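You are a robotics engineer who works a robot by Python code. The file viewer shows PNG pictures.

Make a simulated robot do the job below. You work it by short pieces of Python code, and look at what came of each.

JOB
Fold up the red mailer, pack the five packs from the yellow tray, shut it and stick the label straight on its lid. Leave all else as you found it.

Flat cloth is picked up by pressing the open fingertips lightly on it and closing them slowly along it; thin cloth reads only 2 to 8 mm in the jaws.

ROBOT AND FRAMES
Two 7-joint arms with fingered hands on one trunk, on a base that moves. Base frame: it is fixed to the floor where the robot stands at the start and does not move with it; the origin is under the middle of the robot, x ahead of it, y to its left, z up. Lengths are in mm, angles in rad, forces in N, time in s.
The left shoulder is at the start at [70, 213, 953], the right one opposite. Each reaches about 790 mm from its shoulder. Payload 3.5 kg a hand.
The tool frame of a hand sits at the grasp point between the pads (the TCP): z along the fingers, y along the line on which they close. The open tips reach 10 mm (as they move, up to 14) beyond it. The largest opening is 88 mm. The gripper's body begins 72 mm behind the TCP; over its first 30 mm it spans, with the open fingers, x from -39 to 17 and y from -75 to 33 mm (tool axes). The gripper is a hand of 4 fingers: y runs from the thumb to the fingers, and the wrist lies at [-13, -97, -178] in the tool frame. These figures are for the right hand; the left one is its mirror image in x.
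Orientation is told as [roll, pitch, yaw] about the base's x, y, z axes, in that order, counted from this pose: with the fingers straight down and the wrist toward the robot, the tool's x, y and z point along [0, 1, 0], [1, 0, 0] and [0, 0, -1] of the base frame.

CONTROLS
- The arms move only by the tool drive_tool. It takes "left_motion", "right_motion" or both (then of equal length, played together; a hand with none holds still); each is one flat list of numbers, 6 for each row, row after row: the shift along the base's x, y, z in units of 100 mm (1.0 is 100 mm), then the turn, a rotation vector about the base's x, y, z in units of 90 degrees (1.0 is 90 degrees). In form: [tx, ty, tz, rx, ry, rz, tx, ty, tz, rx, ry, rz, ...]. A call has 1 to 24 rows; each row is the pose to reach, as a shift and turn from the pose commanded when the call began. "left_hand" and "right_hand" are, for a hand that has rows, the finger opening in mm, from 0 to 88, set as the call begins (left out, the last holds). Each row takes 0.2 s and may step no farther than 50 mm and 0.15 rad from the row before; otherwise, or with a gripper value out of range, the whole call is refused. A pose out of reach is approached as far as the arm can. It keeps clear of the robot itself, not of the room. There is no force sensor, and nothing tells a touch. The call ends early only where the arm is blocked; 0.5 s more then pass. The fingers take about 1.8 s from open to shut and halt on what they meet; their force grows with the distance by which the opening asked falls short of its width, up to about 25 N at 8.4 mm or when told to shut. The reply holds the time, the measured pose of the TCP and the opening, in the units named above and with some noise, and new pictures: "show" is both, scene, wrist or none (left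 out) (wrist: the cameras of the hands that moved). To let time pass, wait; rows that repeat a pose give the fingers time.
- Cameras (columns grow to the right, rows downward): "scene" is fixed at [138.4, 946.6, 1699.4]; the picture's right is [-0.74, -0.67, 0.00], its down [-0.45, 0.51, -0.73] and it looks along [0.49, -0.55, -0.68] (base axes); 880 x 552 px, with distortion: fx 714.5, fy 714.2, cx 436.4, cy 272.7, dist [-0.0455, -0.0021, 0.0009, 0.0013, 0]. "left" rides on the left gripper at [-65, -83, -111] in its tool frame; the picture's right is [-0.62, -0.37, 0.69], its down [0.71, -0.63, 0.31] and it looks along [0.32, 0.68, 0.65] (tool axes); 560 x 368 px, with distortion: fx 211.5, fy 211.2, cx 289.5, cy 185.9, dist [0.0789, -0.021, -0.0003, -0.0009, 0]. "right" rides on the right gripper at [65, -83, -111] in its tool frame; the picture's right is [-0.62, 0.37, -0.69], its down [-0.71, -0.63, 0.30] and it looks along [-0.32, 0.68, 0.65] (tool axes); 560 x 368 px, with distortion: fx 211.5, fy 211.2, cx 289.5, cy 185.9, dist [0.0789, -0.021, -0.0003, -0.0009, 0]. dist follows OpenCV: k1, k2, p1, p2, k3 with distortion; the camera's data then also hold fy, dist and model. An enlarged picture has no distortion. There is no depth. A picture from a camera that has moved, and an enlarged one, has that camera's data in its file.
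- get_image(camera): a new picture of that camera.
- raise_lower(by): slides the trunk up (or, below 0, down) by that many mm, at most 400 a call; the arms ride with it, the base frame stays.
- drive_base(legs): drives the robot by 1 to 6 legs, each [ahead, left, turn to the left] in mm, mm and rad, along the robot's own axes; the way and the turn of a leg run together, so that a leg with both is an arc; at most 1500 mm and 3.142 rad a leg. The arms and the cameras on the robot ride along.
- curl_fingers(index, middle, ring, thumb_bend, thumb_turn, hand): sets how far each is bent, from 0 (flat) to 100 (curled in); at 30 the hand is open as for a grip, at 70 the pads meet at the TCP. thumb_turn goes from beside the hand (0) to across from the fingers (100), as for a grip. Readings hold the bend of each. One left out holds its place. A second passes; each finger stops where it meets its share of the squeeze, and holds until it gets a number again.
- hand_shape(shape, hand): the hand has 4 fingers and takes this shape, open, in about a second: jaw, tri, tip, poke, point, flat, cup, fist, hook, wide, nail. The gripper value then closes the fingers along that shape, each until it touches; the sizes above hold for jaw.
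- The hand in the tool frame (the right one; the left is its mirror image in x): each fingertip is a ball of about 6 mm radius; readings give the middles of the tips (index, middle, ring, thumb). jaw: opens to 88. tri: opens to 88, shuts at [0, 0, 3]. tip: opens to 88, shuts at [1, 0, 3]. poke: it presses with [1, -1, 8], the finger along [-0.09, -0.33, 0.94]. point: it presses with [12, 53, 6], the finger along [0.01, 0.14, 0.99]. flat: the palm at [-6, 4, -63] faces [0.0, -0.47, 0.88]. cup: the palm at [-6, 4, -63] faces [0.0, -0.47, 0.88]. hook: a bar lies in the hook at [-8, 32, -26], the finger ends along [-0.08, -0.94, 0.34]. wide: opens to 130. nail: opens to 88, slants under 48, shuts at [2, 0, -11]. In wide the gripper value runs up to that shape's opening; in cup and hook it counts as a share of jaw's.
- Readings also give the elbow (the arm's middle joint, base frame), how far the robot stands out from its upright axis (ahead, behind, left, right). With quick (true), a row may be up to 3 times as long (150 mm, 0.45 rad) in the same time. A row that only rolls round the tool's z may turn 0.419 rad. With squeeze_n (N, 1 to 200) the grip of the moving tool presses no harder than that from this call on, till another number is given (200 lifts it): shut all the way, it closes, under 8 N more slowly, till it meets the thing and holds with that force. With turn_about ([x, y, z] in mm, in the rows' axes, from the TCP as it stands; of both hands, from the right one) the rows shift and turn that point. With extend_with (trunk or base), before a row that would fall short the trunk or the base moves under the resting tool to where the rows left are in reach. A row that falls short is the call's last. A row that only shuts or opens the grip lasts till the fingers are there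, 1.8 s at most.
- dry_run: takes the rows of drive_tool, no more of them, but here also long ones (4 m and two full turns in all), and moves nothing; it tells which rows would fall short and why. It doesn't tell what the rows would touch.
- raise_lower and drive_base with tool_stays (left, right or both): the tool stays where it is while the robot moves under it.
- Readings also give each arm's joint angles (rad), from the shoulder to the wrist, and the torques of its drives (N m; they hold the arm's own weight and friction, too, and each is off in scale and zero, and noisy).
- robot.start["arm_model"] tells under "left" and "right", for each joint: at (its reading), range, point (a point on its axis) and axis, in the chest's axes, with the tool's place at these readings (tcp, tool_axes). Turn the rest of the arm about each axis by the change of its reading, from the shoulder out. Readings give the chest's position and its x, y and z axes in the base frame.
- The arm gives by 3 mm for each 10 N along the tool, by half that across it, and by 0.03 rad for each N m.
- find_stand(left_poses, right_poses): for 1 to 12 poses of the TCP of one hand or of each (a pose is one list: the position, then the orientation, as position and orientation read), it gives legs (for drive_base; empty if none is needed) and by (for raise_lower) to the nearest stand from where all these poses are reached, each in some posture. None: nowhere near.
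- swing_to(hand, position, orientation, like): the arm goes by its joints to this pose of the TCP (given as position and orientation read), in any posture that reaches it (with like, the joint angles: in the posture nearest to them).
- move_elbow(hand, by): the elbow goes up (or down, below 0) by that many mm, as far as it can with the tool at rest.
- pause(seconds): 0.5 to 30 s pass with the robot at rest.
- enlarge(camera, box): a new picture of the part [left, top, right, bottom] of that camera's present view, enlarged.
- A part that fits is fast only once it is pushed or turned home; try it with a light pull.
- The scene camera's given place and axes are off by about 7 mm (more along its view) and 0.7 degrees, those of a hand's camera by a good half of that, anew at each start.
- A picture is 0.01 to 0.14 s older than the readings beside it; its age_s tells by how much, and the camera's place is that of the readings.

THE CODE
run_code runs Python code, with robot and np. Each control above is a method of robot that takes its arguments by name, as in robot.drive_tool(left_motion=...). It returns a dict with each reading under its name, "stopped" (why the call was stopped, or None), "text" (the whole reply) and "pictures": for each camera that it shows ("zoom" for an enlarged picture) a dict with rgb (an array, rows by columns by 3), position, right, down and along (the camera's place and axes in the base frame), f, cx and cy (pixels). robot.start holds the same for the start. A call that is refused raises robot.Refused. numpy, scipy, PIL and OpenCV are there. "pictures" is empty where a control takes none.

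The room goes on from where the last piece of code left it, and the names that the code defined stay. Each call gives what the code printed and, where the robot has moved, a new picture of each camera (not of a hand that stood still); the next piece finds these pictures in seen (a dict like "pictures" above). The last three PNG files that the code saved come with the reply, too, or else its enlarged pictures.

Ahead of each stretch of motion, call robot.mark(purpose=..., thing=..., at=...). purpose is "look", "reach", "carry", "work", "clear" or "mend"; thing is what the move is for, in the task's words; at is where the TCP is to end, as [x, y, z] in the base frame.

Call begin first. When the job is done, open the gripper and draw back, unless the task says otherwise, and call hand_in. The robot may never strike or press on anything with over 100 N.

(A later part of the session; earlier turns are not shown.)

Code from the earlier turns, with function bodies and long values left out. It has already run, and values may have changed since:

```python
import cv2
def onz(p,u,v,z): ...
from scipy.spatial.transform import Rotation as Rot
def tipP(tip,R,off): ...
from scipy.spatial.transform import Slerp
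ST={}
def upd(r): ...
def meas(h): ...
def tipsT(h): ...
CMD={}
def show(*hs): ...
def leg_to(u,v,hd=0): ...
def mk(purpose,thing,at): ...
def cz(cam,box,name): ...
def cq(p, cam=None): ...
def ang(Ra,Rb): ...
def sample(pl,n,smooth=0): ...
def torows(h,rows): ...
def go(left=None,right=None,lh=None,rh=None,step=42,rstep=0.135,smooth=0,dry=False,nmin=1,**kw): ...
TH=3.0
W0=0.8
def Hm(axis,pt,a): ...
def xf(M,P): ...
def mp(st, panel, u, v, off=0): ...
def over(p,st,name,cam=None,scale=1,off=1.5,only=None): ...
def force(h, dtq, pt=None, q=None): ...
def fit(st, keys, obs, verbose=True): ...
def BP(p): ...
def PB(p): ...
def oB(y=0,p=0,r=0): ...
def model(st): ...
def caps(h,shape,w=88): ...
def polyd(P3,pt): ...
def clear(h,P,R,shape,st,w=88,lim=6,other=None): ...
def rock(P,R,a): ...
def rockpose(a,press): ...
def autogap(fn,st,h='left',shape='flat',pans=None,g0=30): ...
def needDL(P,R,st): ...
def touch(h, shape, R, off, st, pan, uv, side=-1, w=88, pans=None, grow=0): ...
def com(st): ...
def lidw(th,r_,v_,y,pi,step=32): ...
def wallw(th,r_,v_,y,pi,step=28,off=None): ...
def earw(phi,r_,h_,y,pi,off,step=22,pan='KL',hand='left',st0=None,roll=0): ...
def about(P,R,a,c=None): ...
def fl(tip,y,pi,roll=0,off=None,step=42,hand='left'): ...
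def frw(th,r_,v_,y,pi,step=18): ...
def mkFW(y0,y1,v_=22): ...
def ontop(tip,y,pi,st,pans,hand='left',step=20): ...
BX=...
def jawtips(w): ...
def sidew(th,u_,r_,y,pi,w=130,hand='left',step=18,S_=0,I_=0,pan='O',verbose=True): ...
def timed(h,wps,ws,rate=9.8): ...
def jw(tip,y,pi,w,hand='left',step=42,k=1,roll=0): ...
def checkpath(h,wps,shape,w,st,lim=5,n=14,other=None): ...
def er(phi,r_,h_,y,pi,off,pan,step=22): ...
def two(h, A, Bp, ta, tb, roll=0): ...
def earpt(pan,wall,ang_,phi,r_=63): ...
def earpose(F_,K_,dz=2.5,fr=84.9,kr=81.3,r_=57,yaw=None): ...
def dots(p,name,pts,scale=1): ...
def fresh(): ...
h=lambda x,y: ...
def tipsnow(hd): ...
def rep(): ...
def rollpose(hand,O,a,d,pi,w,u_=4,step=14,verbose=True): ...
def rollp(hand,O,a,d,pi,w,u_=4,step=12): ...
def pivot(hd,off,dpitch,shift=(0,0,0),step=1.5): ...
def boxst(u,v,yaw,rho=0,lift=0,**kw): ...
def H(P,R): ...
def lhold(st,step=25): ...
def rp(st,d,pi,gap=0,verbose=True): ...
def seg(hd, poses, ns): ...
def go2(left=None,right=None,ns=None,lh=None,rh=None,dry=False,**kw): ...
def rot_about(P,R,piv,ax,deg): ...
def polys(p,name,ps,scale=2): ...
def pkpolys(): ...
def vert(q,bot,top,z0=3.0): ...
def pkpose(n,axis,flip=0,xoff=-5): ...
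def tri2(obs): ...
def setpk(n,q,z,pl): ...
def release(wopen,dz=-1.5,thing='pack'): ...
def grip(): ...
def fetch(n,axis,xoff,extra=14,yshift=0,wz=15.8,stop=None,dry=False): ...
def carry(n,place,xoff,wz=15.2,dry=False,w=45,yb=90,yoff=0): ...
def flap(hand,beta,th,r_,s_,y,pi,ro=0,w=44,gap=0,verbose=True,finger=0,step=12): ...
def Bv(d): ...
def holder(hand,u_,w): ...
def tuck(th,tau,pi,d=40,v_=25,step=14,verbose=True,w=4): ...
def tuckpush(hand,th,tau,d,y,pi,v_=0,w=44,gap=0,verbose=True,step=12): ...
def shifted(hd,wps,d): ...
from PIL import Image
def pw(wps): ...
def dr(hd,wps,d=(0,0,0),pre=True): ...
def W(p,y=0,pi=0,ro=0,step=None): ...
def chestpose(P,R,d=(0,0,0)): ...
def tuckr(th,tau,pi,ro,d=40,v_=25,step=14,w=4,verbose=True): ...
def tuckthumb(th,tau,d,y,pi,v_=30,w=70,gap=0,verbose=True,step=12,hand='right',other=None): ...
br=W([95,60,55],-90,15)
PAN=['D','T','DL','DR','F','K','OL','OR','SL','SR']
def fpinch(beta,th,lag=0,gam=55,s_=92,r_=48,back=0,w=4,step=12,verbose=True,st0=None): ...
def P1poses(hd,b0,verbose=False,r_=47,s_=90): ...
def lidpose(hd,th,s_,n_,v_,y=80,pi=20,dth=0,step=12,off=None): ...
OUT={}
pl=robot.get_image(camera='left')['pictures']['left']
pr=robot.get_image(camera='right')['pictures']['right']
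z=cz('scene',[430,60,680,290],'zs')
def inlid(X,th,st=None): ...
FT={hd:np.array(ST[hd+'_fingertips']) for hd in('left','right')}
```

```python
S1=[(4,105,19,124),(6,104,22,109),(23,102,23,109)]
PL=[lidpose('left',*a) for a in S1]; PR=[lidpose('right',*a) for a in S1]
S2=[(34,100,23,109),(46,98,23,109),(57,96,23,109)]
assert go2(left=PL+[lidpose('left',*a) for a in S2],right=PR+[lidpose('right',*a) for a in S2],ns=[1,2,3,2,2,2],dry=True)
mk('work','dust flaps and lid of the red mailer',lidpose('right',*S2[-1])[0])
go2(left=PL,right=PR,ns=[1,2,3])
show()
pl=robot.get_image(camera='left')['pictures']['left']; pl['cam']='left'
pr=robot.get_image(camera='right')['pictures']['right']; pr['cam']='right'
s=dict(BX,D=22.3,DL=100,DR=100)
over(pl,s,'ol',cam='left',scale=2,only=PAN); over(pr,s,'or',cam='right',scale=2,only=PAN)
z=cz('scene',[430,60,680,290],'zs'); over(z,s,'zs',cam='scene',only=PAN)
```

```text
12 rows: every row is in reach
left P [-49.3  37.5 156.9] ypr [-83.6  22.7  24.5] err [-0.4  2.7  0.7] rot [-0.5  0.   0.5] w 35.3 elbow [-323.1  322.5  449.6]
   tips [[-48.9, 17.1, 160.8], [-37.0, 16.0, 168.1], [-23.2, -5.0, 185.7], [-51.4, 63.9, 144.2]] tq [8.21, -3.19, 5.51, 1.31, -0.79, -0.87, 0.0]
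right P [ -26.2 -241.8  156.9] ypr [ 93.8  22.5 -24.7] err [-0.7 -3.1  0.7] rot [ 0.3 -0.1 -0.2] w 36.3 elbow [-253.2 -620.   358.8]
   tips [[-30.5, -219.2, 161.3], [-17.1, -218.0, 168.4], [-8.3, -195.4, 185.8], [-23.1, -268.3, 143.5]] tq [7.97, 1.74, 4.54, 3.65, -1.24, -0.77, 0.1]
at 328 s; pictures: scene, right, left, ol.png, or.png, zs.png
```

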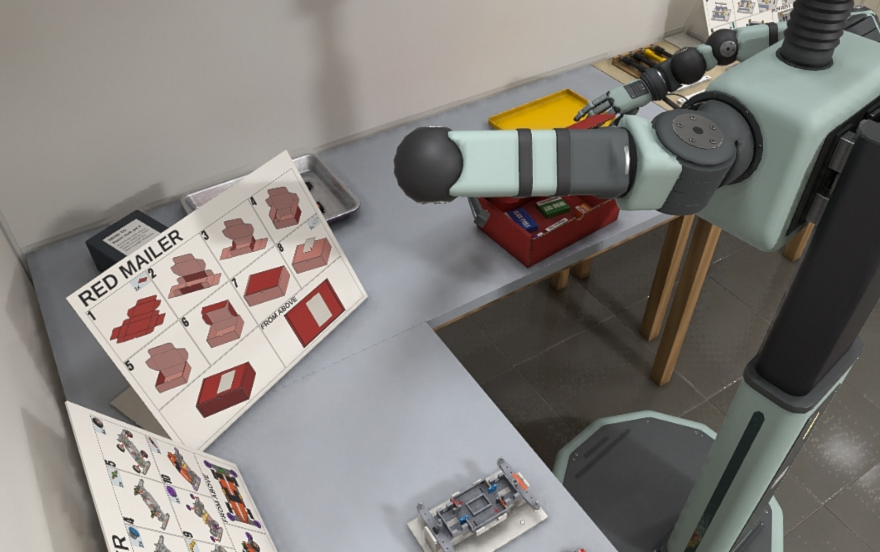

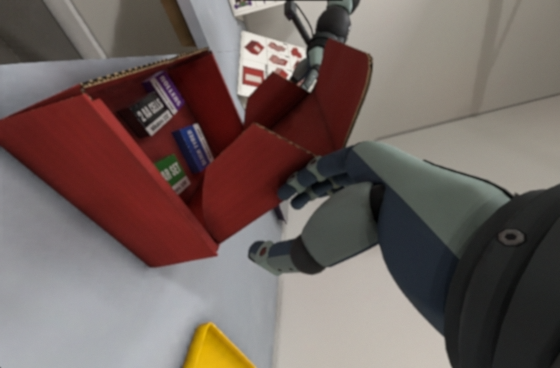

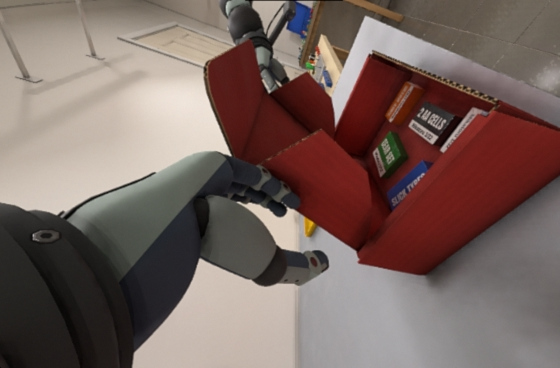

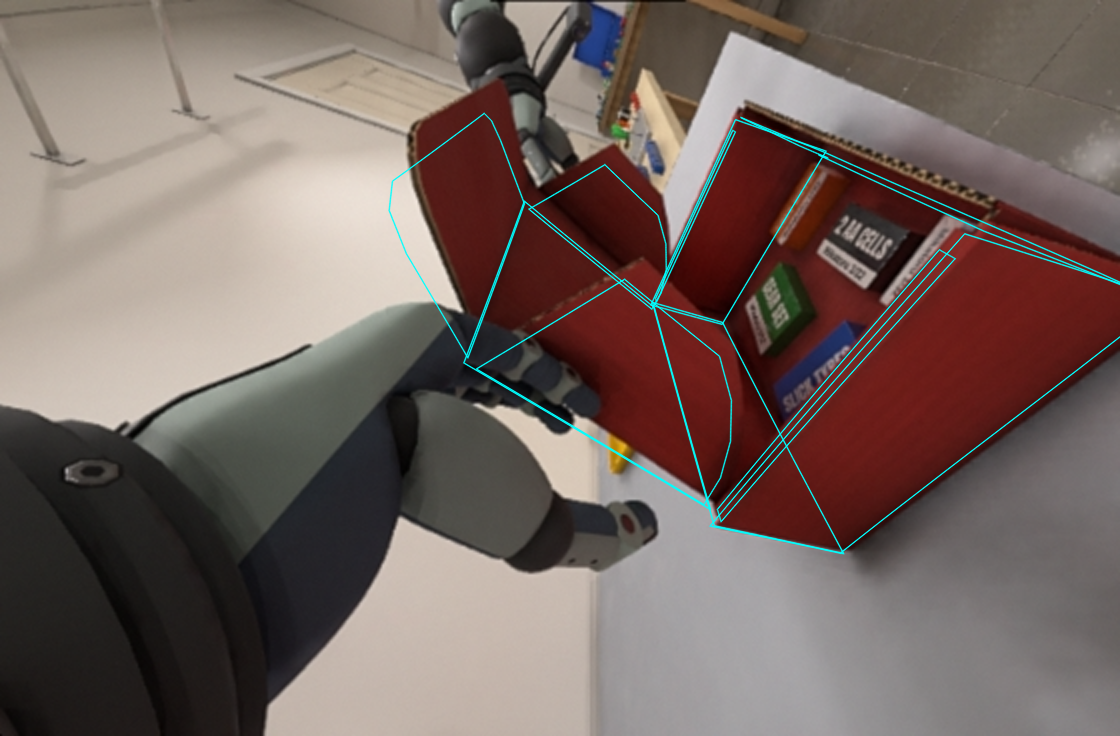

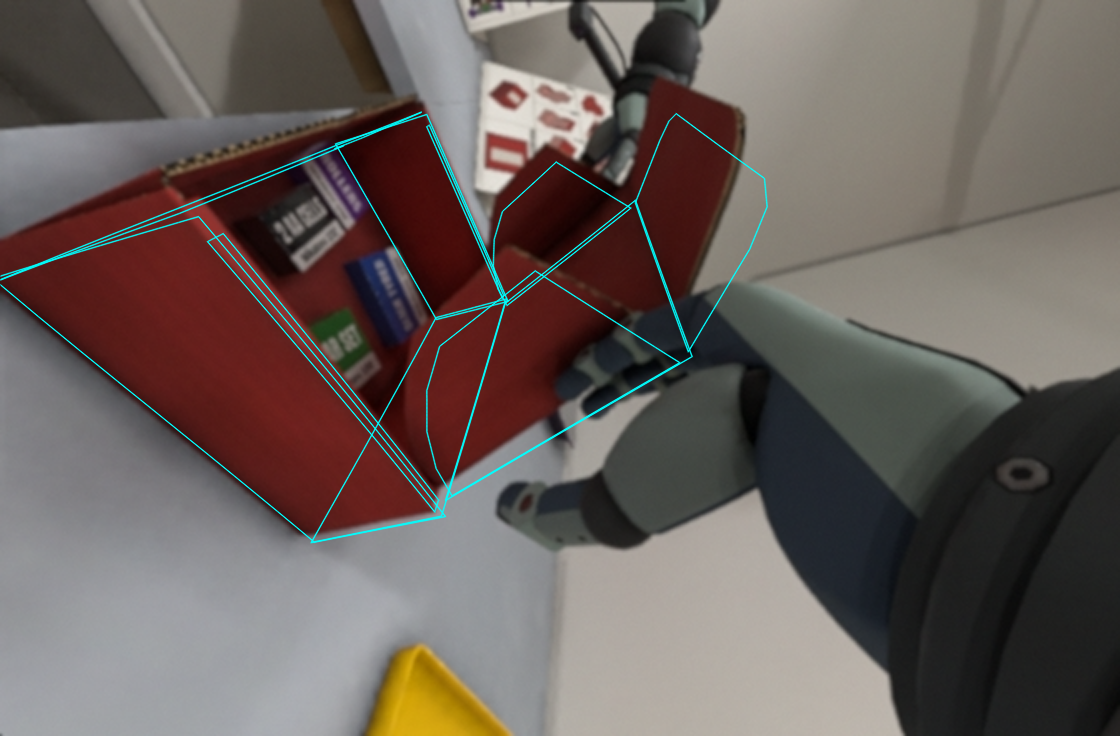

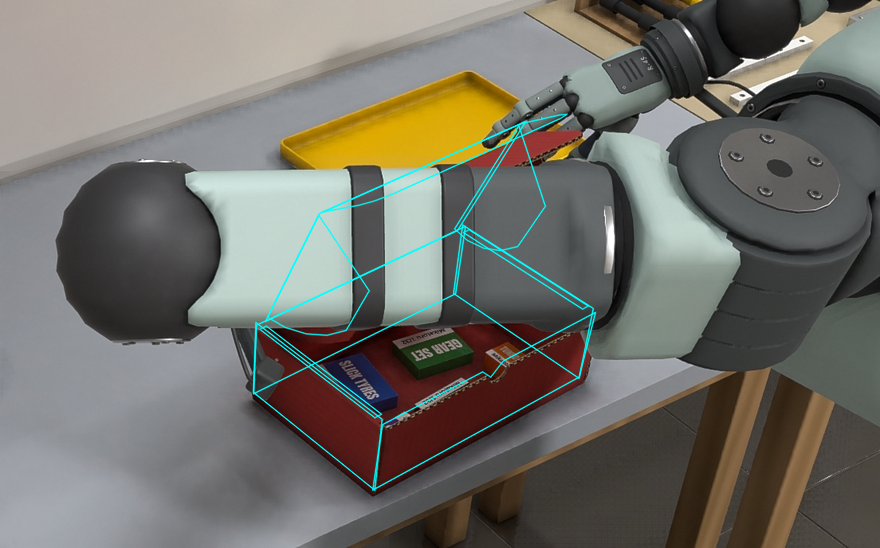

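```python
obs=[(pl,'T',(362,-94,0),h(499,80)),(pl,'D',(300,-109.5,0),h(537,187)),(pl,'DR',(270.5,-173,0),h(613,143)),(pl,'DL',(270.5,173,0),h(643,259)),(pl,'base',(79,120.5,-1.5),h(848,551)),(pl,'K',(152,119,-1.5),h(719,526)),
(pr,'T',(362,94,0),h(657,80)),(pr,'D',(300,109.5,0),h(621,186)),(pr,'DL',(270.5,173,0),h(550,143)),(pr,'DR',(270.5,-173,0),h(512,247)),(pr,'base',(79,-120.5,-1.5),h(303,533)),(pr,'K',(152,-119,-1.5),h(434,510)),(z,'T',(362,-94,0),(583,134))]
s=fit(dict(BX,D=28,DL=98,DR=98),['u','v','yaw','D','T','DL','DR'],obs)
over(pl,s,'ol',cam='left',scale=2,only=PAN); over(pr,s,'or',cam='right',scale=2,only=PAN)
for hd in FT: print(hd,[inlid(t,s['D']+.7,s).round(1).tolist() for t in tipsT(hd)])
```

```text
{'u': -64.5, 'v': -103.0, 'yaw': 4.6, 'F': 87.5, 'K': 90.7, 'D': 25.0, 'DL': 101.8, 'roll': 0, 'KL': 90, 'T': 36.7, 'tilt': 0, 'FL': 90, 'OL': 90, 'SL': 90, 'IL': 90, 'FR': 90, 'KR': 90, 'OR': 90, 'SR': 90, 'IR': 90, 'DR': 95.6, 'w': 0} 
res mm [[2.5, 4.3], [-5.1, -3.2], [3.6, 0.5], [2.3, -2.0], [3.9, 0.8], [0.1, -2.5], [0.1, 5.6], [6.2, -2.5], [-4.5, 1.4], [-2.3, -1.3], [-2.4, 1.9], [0.7, -1.7], [-2.7, 0.6]]
left [[98.7, 118.5, 10.1], [100.1, 116.4, -3.6], [110.7, 94.4, -22.2], [83.2, 165.4, 16.2]]
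right [[99.4, -118.5, 10.5], [99.9, -118.4, -4.7], [111.0, -96.6, -21.8], [81.8, -168.0, 15.1]]
at 328 s; pictures: ol.png, or.png
```

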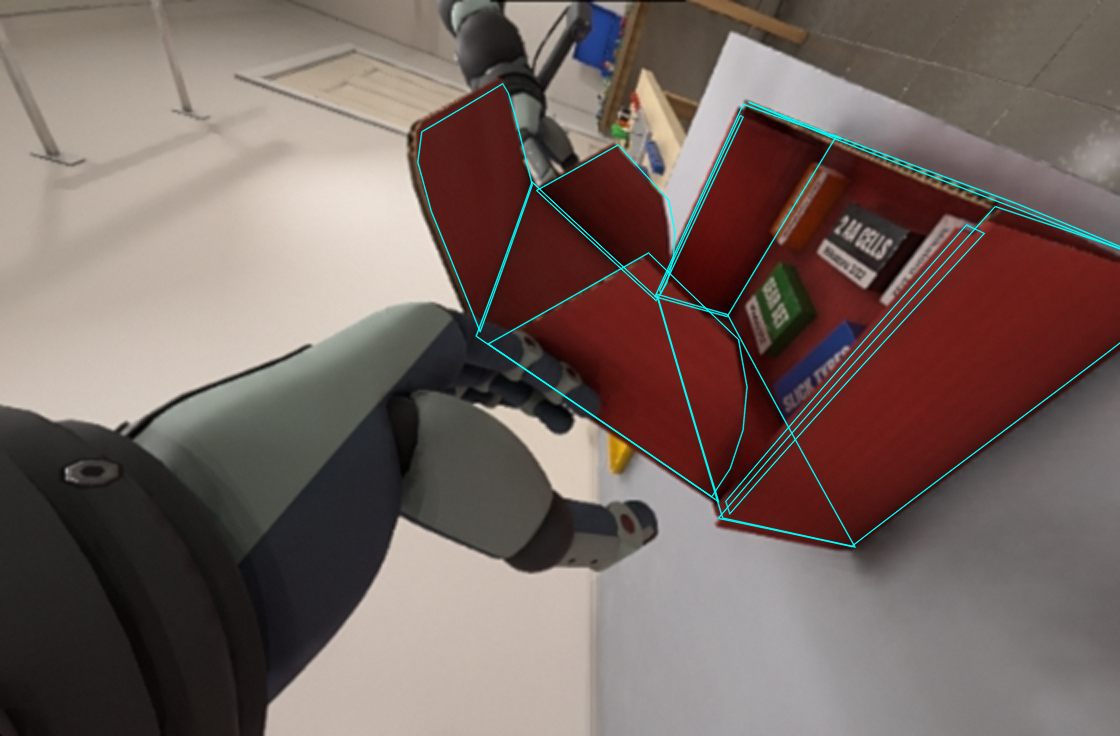

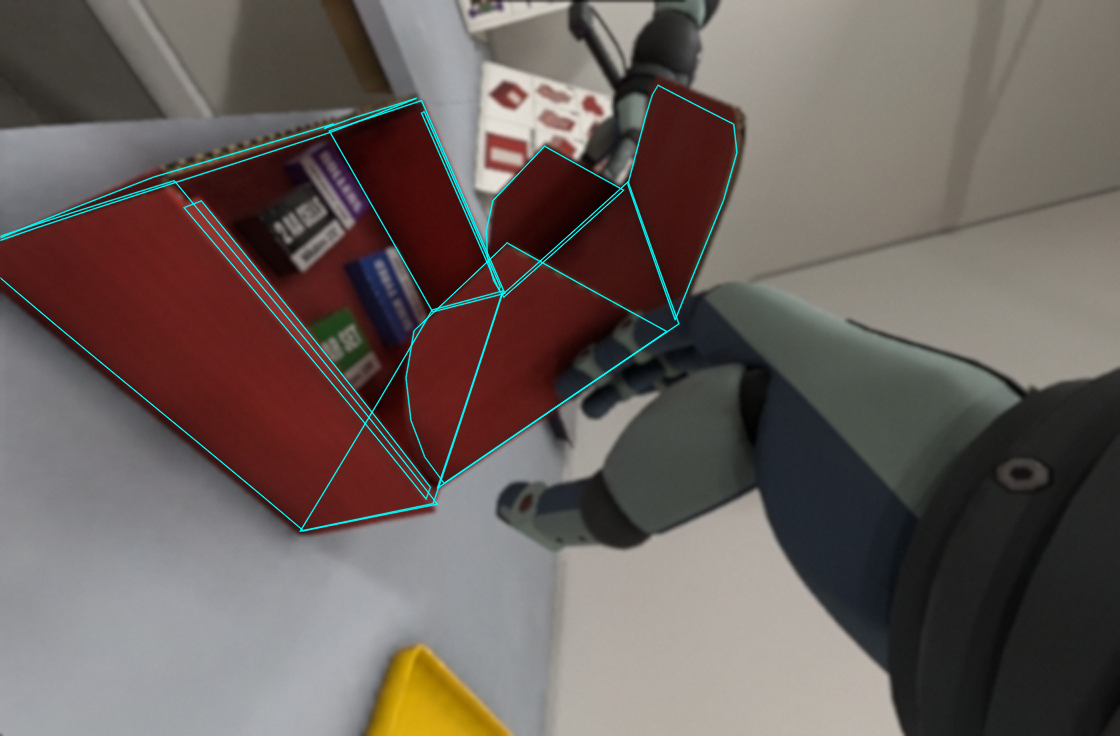

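```python
BX.update(u=-61.5,v=-103,yaw=4.7,T=35)
hinge=mp(BX,'D',152,0); axv=-Bv([0,1,0])
def swing(hd,deg,ds=0):
    P,R=rot_about(*CMD[hd],hinge,axv,deg); d=(P-hinge); d-=axv*(d@axv); return (P-d/np.linalg.norm(d)*ds,R)
PL=[swing('left',a,a/7) for a in(10,19,28)]; PR=[swing('right',a,a/7) for a in(10,19,28)]
print([PB(p[0]).round(0) for p in PR])
assert go2(left=PL,right=PR,ns=[2,2,2],dry=True)
go2(left=PL,right=PR,ns=[2,2,2])
show()
pl=robot.get_image(camera='left')['pictures']['left']; pl['cam']='left'
pr=robot.get_image(camera='right')['pictures']['right']; pr['cam']='right'
s=dict(BX,D=54,DL=95,DR=95)
over(pl,s,'ol',cam='left',scale=2,only=PAN); over(pr,s,'or',cam='right',scale=2,only=PAN)
z=cz('scene',[430,60,680,290],'zs'); over(z,s,'zs',cam='scene',only=PAN)
```

```text
[array([  13., -138.,  145.]), array([   4., -138.,  133.]), array([  -3., -138.,  120.])]
6 rows: every row is in reach
left P [-76.3  37.  120.3] ypr [-95.   20.3  54.7] err [0.3 4.4 0.4] rot [-0.2 -0.1  0.1] w 35.1 elbow [-337.4  328.5  394.9]
   tips [[-78.2, 15.4, 122.8], [-70.5, 15.5, 135.3], [-66.4, -7.2, 156.0], [-72.5, 63.9, 109.4]] tq [7.6, -0.99, 4.03, 3.13, -0.55, -1.55, 0.06]
right P [ -57.2 -243.8  121.3] ypr [105.3  19.8 -54.2] err [-3.9 -2.9  1. ] rot [-0.2  0.3  0.5] w 36.9 elbow [-145.4 -537.   421. ]
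   tips [[-64.7, -220.9, 123.3], [-53.9, -221.8, 134.7], [-55.5, -198.4, 156.6], [-47.7, -269.8, 110.0]] tq [10.13, -3.24, 3.29, 2.12, -1.05, -0.68, 0.13]
at 333 s; pictures: scene, right, left, ol.png, or.png, zs.png
```

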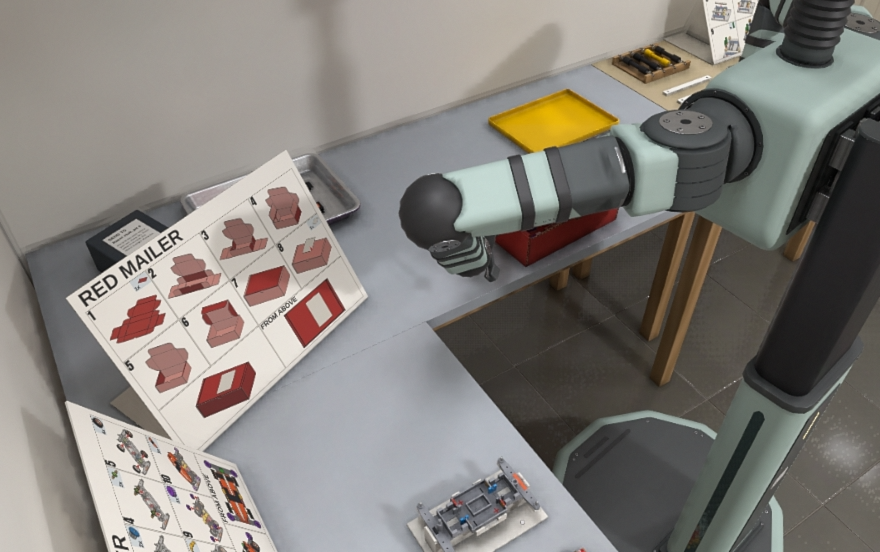

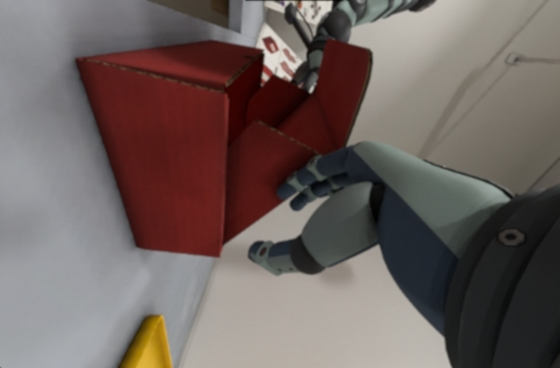

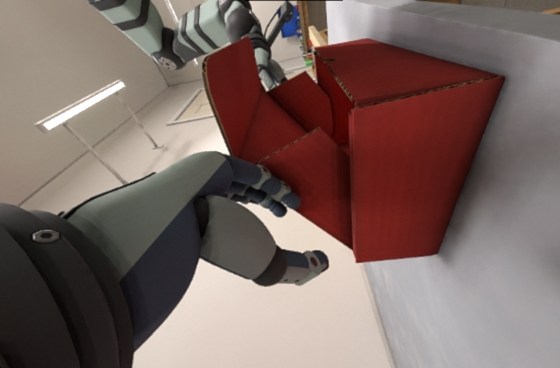

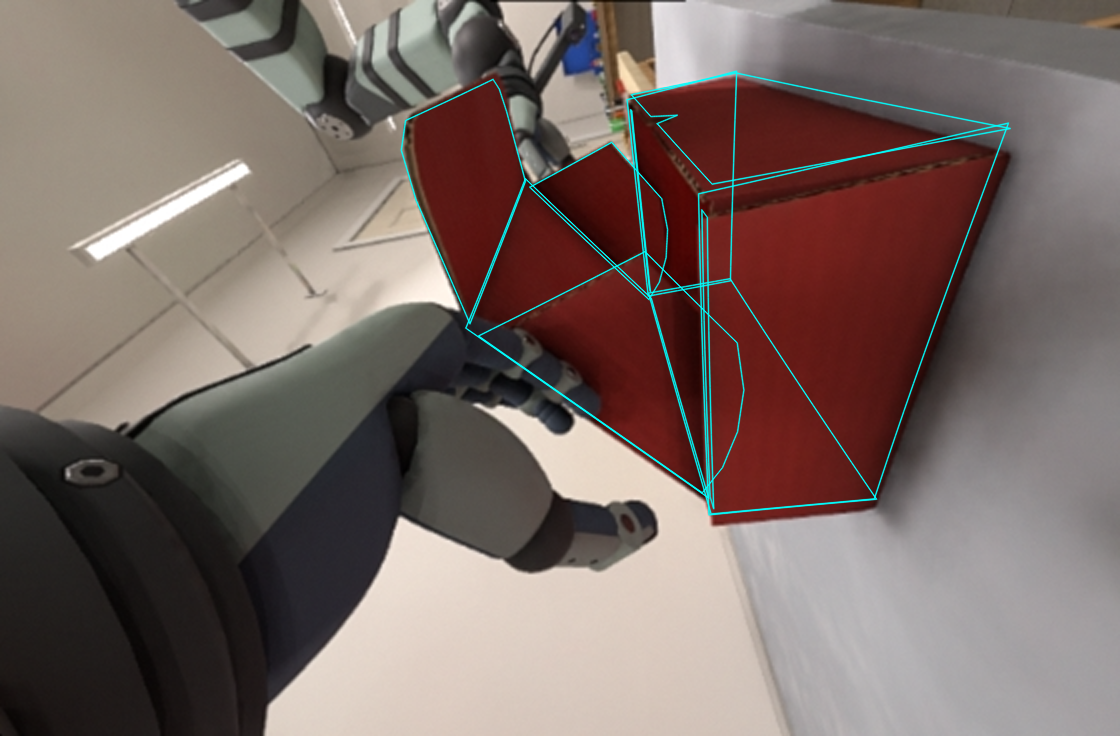

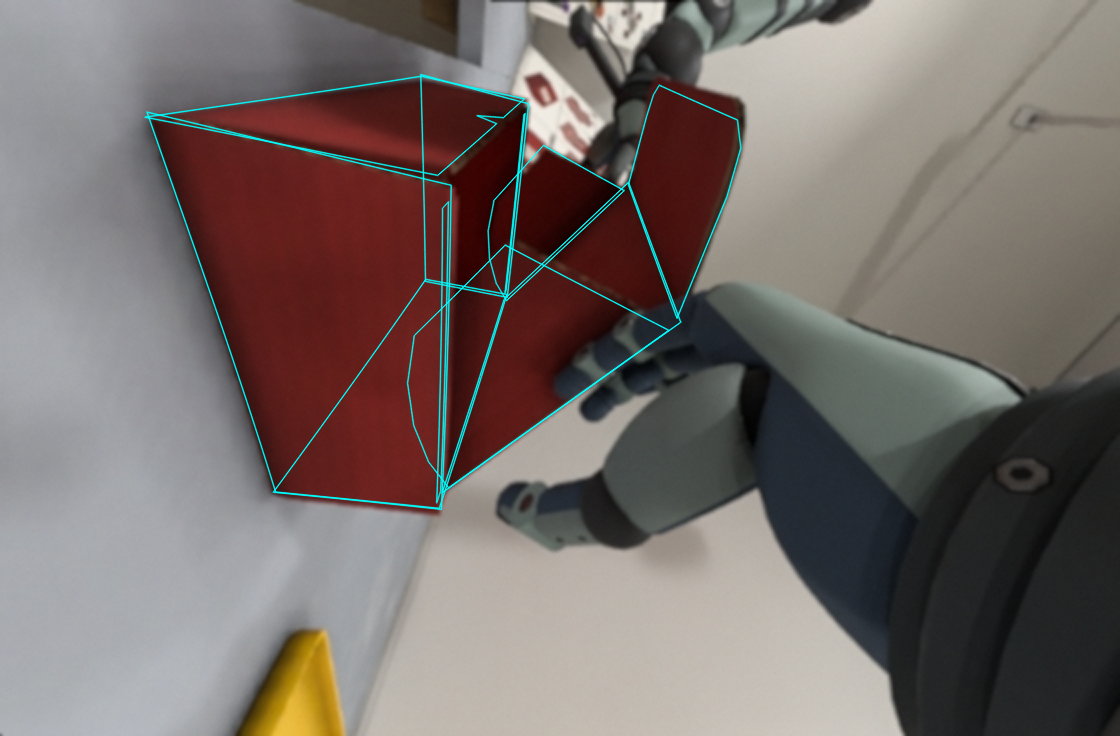

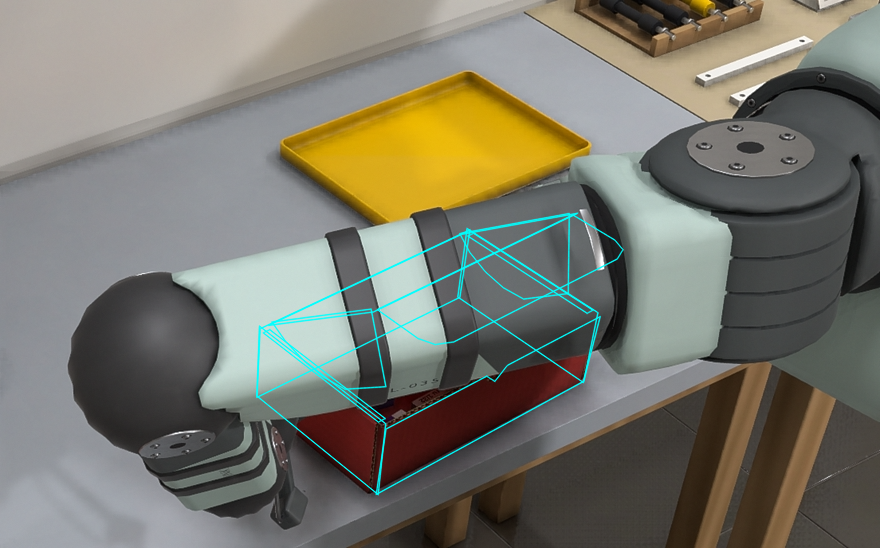

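```python
PL=[(CMD['left'][0]+Bv([0,13,0]),CMD['left'][1])]; PR=[(CMD['right'][0]+Bv([0,-13,0]),CMD['right'][1])]
mk('clear','lid of the red mailer',PR[0][0])
go2(left=PL,right=PR,ns=[2])
show()
pl=robot.get_image(camera='left')['pictures']['left']; pl['cam']='left'
pr=robot.get_image(camera='right')['pictures']['right']; pr['cam']='right'
s=dict(BX,D=54,DL=90,DR=90)
over(pl,s,'ol',cam='left',scale=2,only=PAN); over(pr,s,'or',cam='right',scale=2,only=PAN)
```

```text
left P [-77.8  47.3 120.2] ypr [-95.1  20.3  54.5] err [-0.1  1.8  0.3] rot [-0.2  0.   0. ] w 41.9 elbow [-344.3  329.4  395.8]
   tips [[-80.1, 19.4, 124.7], [-72.3, 22.1, 135.6], [-68.1, 5.2, 155.6], [-73.9, 74.2, 109.2]] tq [7.0, 1.09, 3.54, 1.11, -0.7, -0.43, 0.01]
right P [ -52.4 -255.1  120.8] ypr [105.4  19.6 -54.3] err [-0.1 -1.2  0.5] rot [-0.4  0.1  0.6] w 42.1 elbow [-148.2 -540.8  425.7]
   tips [[-59.5, -227.0, 124.5], [-50.9, -230.0, 135.1], [-50.9, -209.5, 155.9], [-42.9, -281.1, 109.6]] tq [10.67, -1.98, 1.82, 0.98, -1.25, -0.2, 0.14]
at 334 s; pictures: scene, right, left, ol.png, or.png
```

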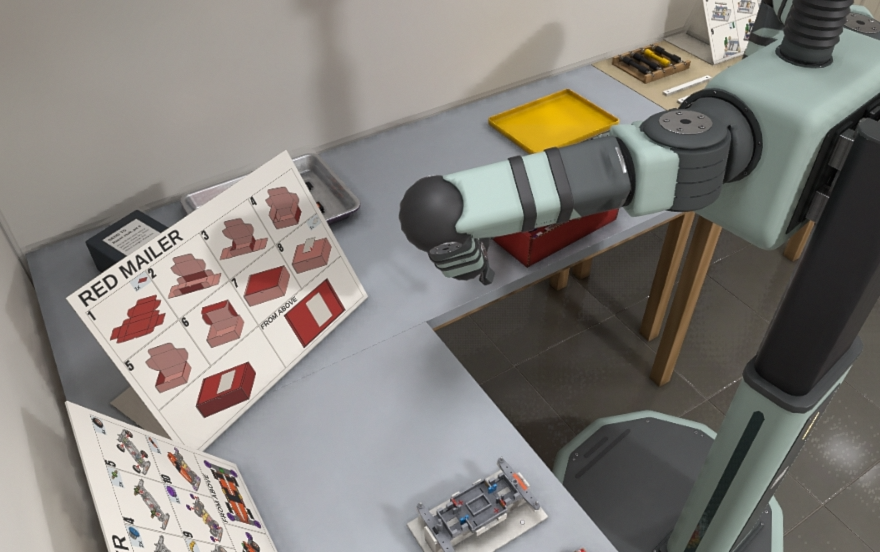

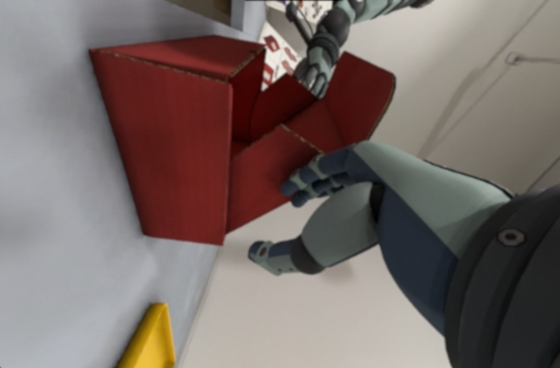

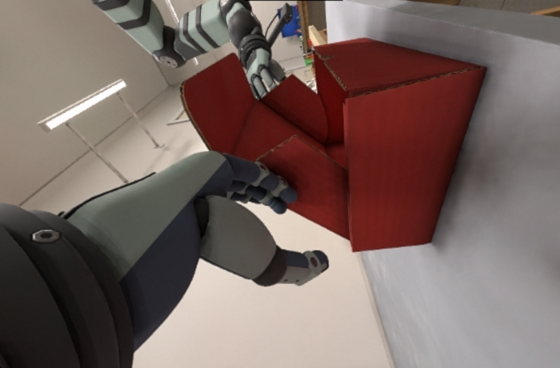

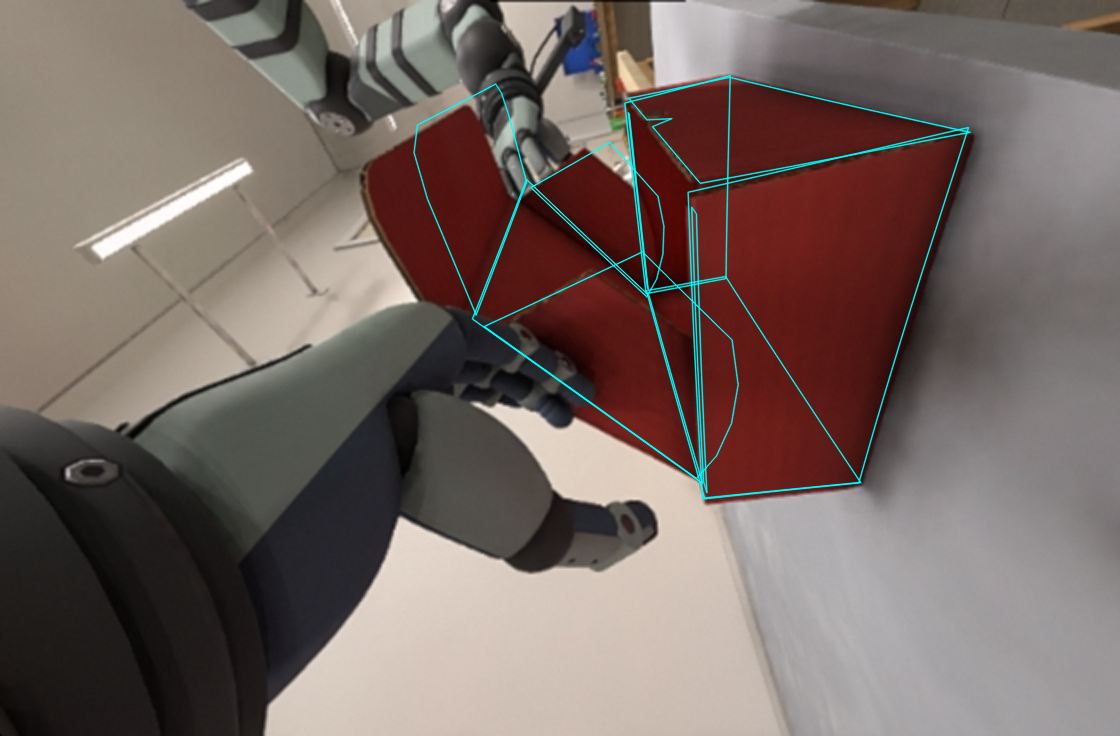

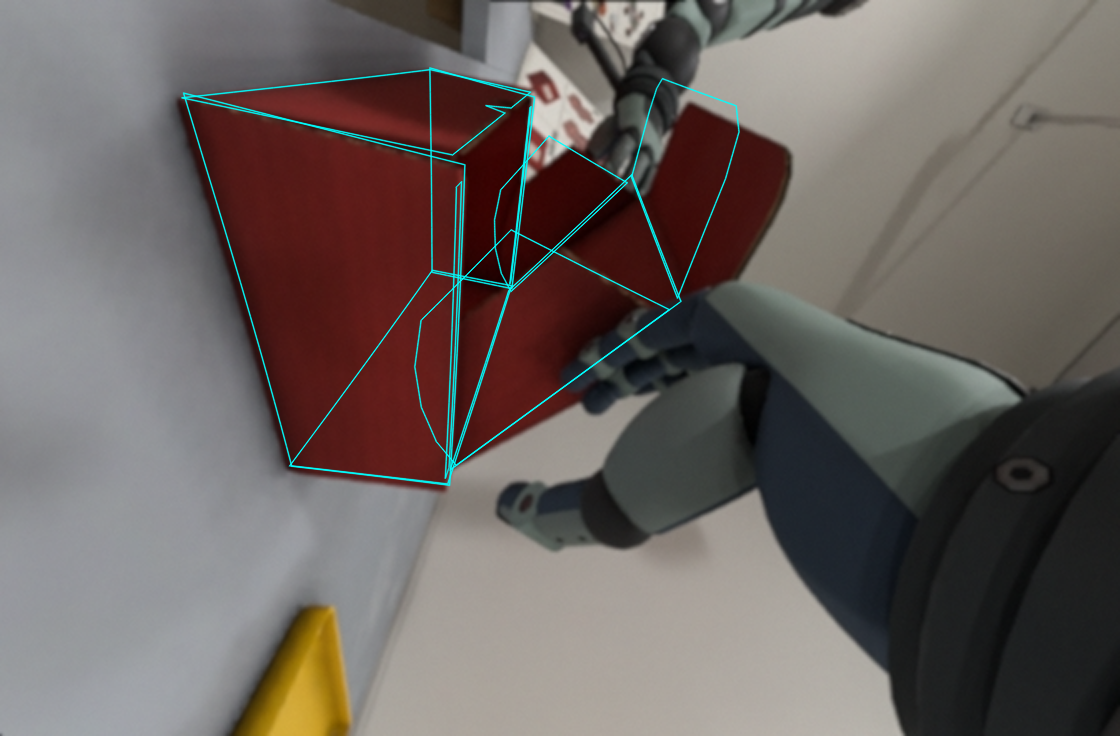

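```python
zl=cz('left',[170,30,410,200],'zl'); zr=cz('right',[200,10,440,180],'zr')
obs=[(pl,'T',(362,-94,0),h(467,105)),(pl,'DR',(270.5,-173,0),h(585,150)),(pl,'DL',(270.5,173,0),h(589,269)),(pl,'base',(-79,120.5,-1.5),h(973,133)),(pl,'base',(79,120.5,-1.5),h(861,484)),(pl,'K',(152,119,-1.5),h(706,502)),
(pr,'T',(362,94,0),h(688,103)),(pr,'DL',(270.5,173,0),h(574,149)),(pr,'DR',(270.5,-173,0),h(561,246)),(pr,'base',(-79,-120.5,-1.5),h(180,100)),(pr,'base',(79,-120.5,-1.5),h(288,468)),(pr,'K',(152,-119,-1.5),h(446,489))]
s=fit(dict(BX,D=45,DL=89,DR=89),['u','v','yaw','D','T','DL','DR'],obs)
for hd in FT: print(hd,[inlid(t,s['D']+.7,s).round(1).tolist() for t in tipsT(hd)])
over(zl,s,'zl',cam='left',only=PAN); over(zr,s,'zr',cam='right',only=PAN)
```

```text
{'u': -62.1, 'v': -102.9, 'yaw': 4.4, 'F': 87.5, 'K': 90.7, 'D': 46.7, 'DL': 96.2, 'roll': 0, 'KL': 90, 'T': 35.8, 'tilt': 0, 'FL': 90, 'OL': 90, 'SL': 90, 'IL': 90, 'FR': 90, 'KR': 90, 'OR': 90, 'SR': 90, 'IR': 90, 'DR': 90.5, 'w': 0} 
res mm [[2.9, 6.4], [2.1, -0.2], [2.8, -2.2], [3.5, -3.4], [1.6, 1.6], [-1.1, -0.7], [-2.1, 5.6], [-3.1, -1.3], [-1.9, -0.3], [-3.7, -5.8], [-1.9, 0.8], [0.6, -1.5]]
left [[95.8, 123.3, 22.4], [97.3, 125.4, 8.9], [108.8, 108.3, -7.8], [77.7, 177.5, 26.7]]
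right [[94.5, -123.9, 21.4], [95.5, -127.6, 7.9], [108.4, -107.2, -8.5], [75.3, -179.1, 23.9]]
at 334 s; pictures: zl.png, zr.png
```

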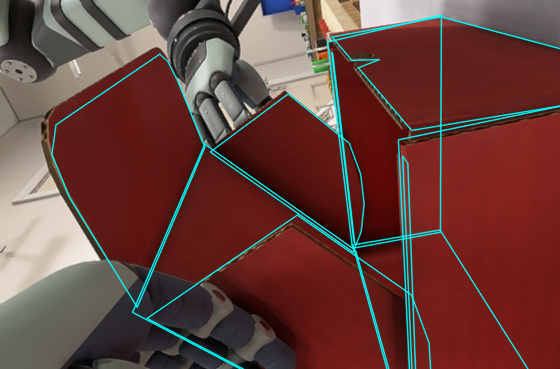

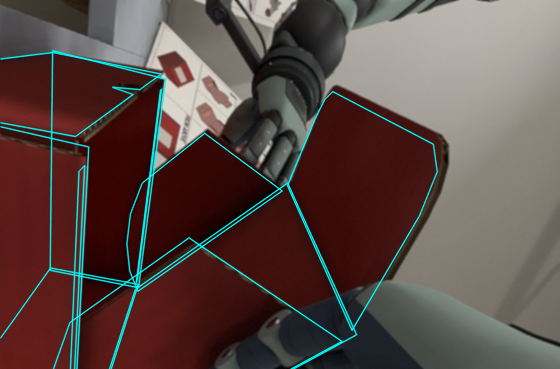

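```python
def bz(cam,box,name,g=0.6):
    p=cz(cam,box,name); im=(255*(p['rgb']/255.)**g).astype(np.uint8); im=cv2.resize(im,None,fx=2,fy=2,interpolation=cv2.INTER_CUBIC); Image.fromarray(im).save(name+'.png'); return p
a1=bz('left',[170,30,350,160],'a1'); a2=bz('right',[235,25,415,155],'a2')
print(a1['rgb'].shape,a2['rgb'].shape)
```

```text
(369, 560, 3) (369, 560, 3)
at 334 s; pictures: a1.png, a2.png
```

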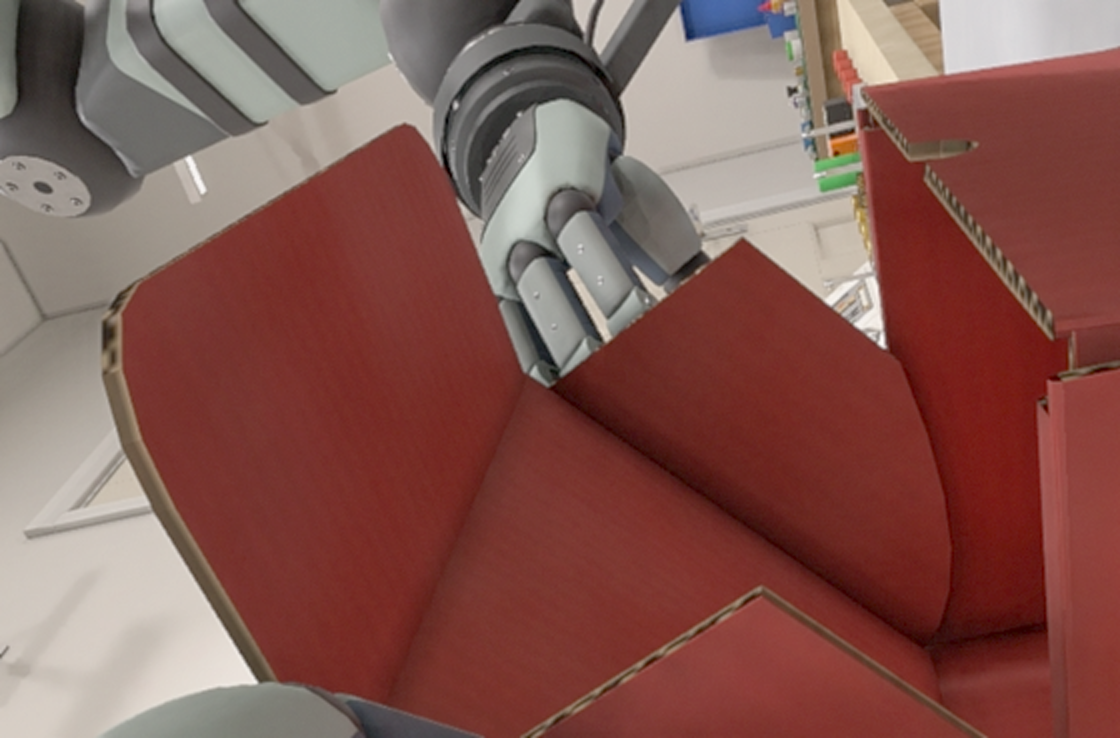

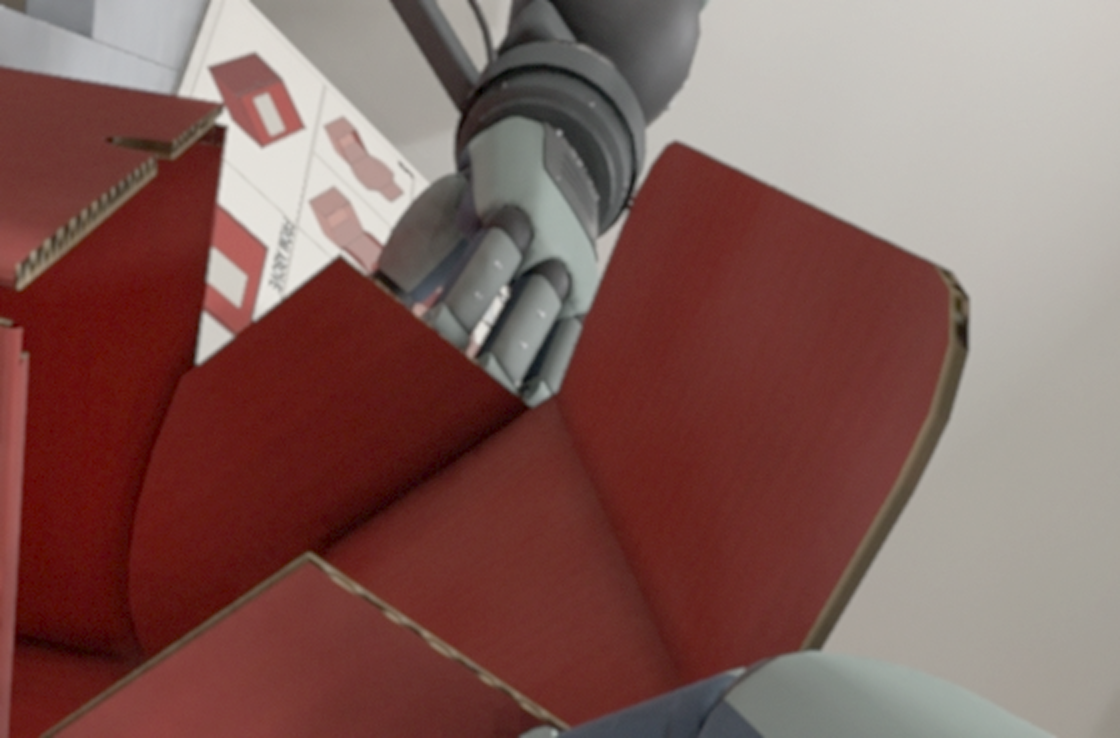

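```python
def onv(p,px,v_):
    q=cq(p); a=onz(q,px[0],px[1],0.); o=q['position']; A,Bq=PB(o),PB(a); t=(v_-A[1])/(Bq[1]-A[1]); return A+t*(Bq-A)
for n,pa,pb in [('tuckL',(132,283),(676,142)),('tuckR',(404,124),(938,268)),('flapR',(744,239),(309,553)),('flapL',(762,590),(340,258)),('notchR',(908,157),(155,160)),('notchL',(928,168),(172,157)),('FR',(862,90),(18,287)),('FL',(1053,337),(222,107))]:
    X=tri2([(a1,h(*pa)),(a2,h(*pb))]); print(n,X if isinstance(X,tuple) else '', PB(X[0] if isinstance(X,tuple) else X).round(1))
print('crease',onv(a1,h(528,375),-106).round(1),onv(a2,h(557,398),106).round(1))
print('hinge',onv(a1,h(932,645),-108).round(1),onv(a2,h(140,658),108).round(1))
```

```text
tuckL (array([-167.8,  -28.1,  183.1]), [0.4, 0.4]) [-99.8  83.4 183.1]
tuckR (array([-154.2, -195.7,  183. ]), [0.4, 0.4]) [-100.   -84.8  183. ]
flapR (array([-108.4, -218.6,  110.8]), [0.4, 0.4]) [ -56.2 -111.4  110.8]
flapL (array([-125.1,    1.5,  110.9]), [0.1, 0.1]) [-54.8 109.4 110.9]
notchR (array([-141.5, -119.5,   75.5]), [0.3, 0.3]) [-81.1  -9.9  75.5]
notchL (array([-142.7, -100.3,   75.2]), [0.9, 0.9]) [-80.7   9.3  75.2]
FR (array([-132.8, -229. ,   75.5]), [1.3, 1.3]) [ -81.4 -119.7   75.5]
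FL (array([-151.5,    8.4,   75.2]), [0.6, 0.6]) [-80.6 118.4  75.2]
crease [ -35.7 -106.   175.6] [-33.9 106.  177.4]
hinge [  69.9 -108.    73.8] [ 70.5 108.   71.6]
at 334 s; pictures: none, as the robot has not moved
```

```python
BX.update(D=46.6,T=38,DL=90,DR=90)
HNG=np.array([76,76.5]); LL=149.3; TD=66.5
def k2(th,tau,d,off=7.5,H=None):
    H=HNG if H is None else H; a=np.radians(th); f=np.radians(th+tau)
    return H+LL*np.array([-np.sin(a),np.cos(a)])+d*np.array([-np.sin(f),np.cos(f)])+off*np.array([np.cos(f),np.sin(f)])
YT,PT,WT,VT=25,28,70,5
def tp(th,tau,d,off=7.5,step=12,verbose=False,du=0):
    x=k2(th,tau,d,off); R=oB(YT,PT); P=tipP(BP([x[0]+du,VT,x[1]]),R,jawtips(WT)[3])
    if verbose:
        st=dict(BX,D=th-0.7,T=tau); print(th,tau,'thumb',x.round(1),'edge',k2(th,tau,TD,1.5).round(1),'TCP',PB(P).round(0),clear('right',P,R,'jaw',st,w=WT,lim=10,other=(br[0],br[1],'left','jaw',88)))
    return (P,R,step)
Rbr=Rot.from_rotvec(np.radians(8)*Bv([0,1,0])).as_matrix()@oB(-87,15)
br=(tipP(BP([87.5,-22,60]),Rbr,jawtips(88)[0]),Rbr)
print('brace',PB(br[0]).round(0),[PB(br[0]+Rbr@t).round(0).tolist() for t in jawtips(88)],clear('left',*br,'jaw',dict(BX,D=50),w=88,lim=12))
SEQ=[(47.3,38,48),(55,47,47),(57,65,45),(58,85,43),(58.5,104,41),(63,106,40),(70,105,39)]
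P2=[tp(*a,verbose=True) for a in SEQ]
Pr,Rr=CMD['right']; above=tp(47.3,38,48,off=22,step=30)
sl=Slerp([0,1],Rot.from_matrix([Rr,above[1]]))
wr=[(Pr+Bv([0,-2,0]),Rr,2),(Pr+Bv([6,-20,16]),sl(0.08).as_matrix(),22),(BP([-15,-160,200]),sl(0.4).as_matrix()),(BP([-42,-70,245]),sl(0.8).as_matrix()),above]
checkpath('right',wr,'jaw',60,BX,lim=8,n=24,other=(*meas('left'),'left','jaw',44))
go(right=wr+P2,dry=True)
Pl,Rl=CMD['left']; sl=Slerp([0,1],Rot.from_matrix([Rl,Rbr]))
wl=[(Pl+Bv([8,22,10]),sl(0.08).as_matrix(),24),(BP([65,185,135]),sl(0.5).as_matrix()),(BP([118,130,95]),sl(0.9).as_matrix()),(br[0]+Bv([18,15,8]),Rbr),(br[0],Rbr,14)]
checkpath('left',wl,'jaw',88,dict(BX,D=50),lim=8,n=24,other=(*P2[0][:2],'right','jaw',70))
go(left=wl,dry=True)
```

```text
brace [88. 27. 49.] [[87.0, -22.0, 60.0], [101.0, -21.0, 58.0], [116.0, -20.0, 59.0], [84.0, 75.0, 36.0]] {'index/K': 3, 'thumb/K': -1, 'thenar/K': 2, 'index/D': 3, 'thumb/D': 3, 'thenar/D': 2}
47.3 38 thumb [-80.9 189.2] edge [-99.9 184.7] TCP [-49.  20. 211.] {'thumb/T': 1}
55 47 thumb [-93.8 159.7] edge [-111.7  149.8] TCP [-62.  20. 181.] {'thumb/T': 1}
57 65 thumb [-91.4 140.3] edge [-106.4  123.8] TCP [-60.  20. 162.] {'thumb/T': 2}
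58 85 thumb [-82.5 125.8] edge [-91.8 103.4] TCP [-51.  20. 147.] {'thumb/T': 2}
58.5 104 thumb [-70.8 117.7] edge [-72.7  91.5] TCP [-39.  20. 139.] {'thumb/T': 2}
63 106 thumb [-72.  106.4] edge [-71.2  79.3] TCP [-40.  20. 128.] {'thumb/T': 2}
70 105 thumb [-75.2  89.4] edge [-71.6  61.4] TCP [-43.  20. 111.] {'thumb/T': 2}
right 0 [  -3.1 -152.1  120.3] {'middle/D': 5, 'ring/D': 8, 'index/DR': 1, 'middle/DR': 3}
right 1 [  -3.1 -153.1  120.3] {'middle/D': 6, 'index/DR': 2, 'middle/DR': 4}
23 rows: right hand would fall short: row 7, 8, 9, 10, 11, 12, 13, 14, 15, 16, 17, 18, 19, 20, 21, 22, 23 (row 7: joint 4 at its end (1 is at the shoulder); short by 30.0 mm and 0.14 rad; another posture of the arm reaches the last pose; with extend_with the robot looks for a place from which the rows are in reach)
left 0 [ -0.4 159.3 124.4] {'index/D': 1, 'middle/D': 0, 'index/DL': -4, 'middle/DL': 1}
left 1 [  3.3 169.2 128.9] {'index/D': 6, 'index/DL': 6}
left 22 [93.3 31.2 51.4] {'index/K': 8, 'thumb/K': 4, 'thenar/K': 7, 'thumb/D': 8, 'thenar/D': 8}
left 23 [88.4 27.1 49.2] {'index/K': 3, 'thumb/K': -1, 'thenar/K': 2, 'index/D': 3, 'thumb/D': 3, 'thenar/D': 2}
12 rows: every row is in reach
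at 334 s; pictures: scene
```

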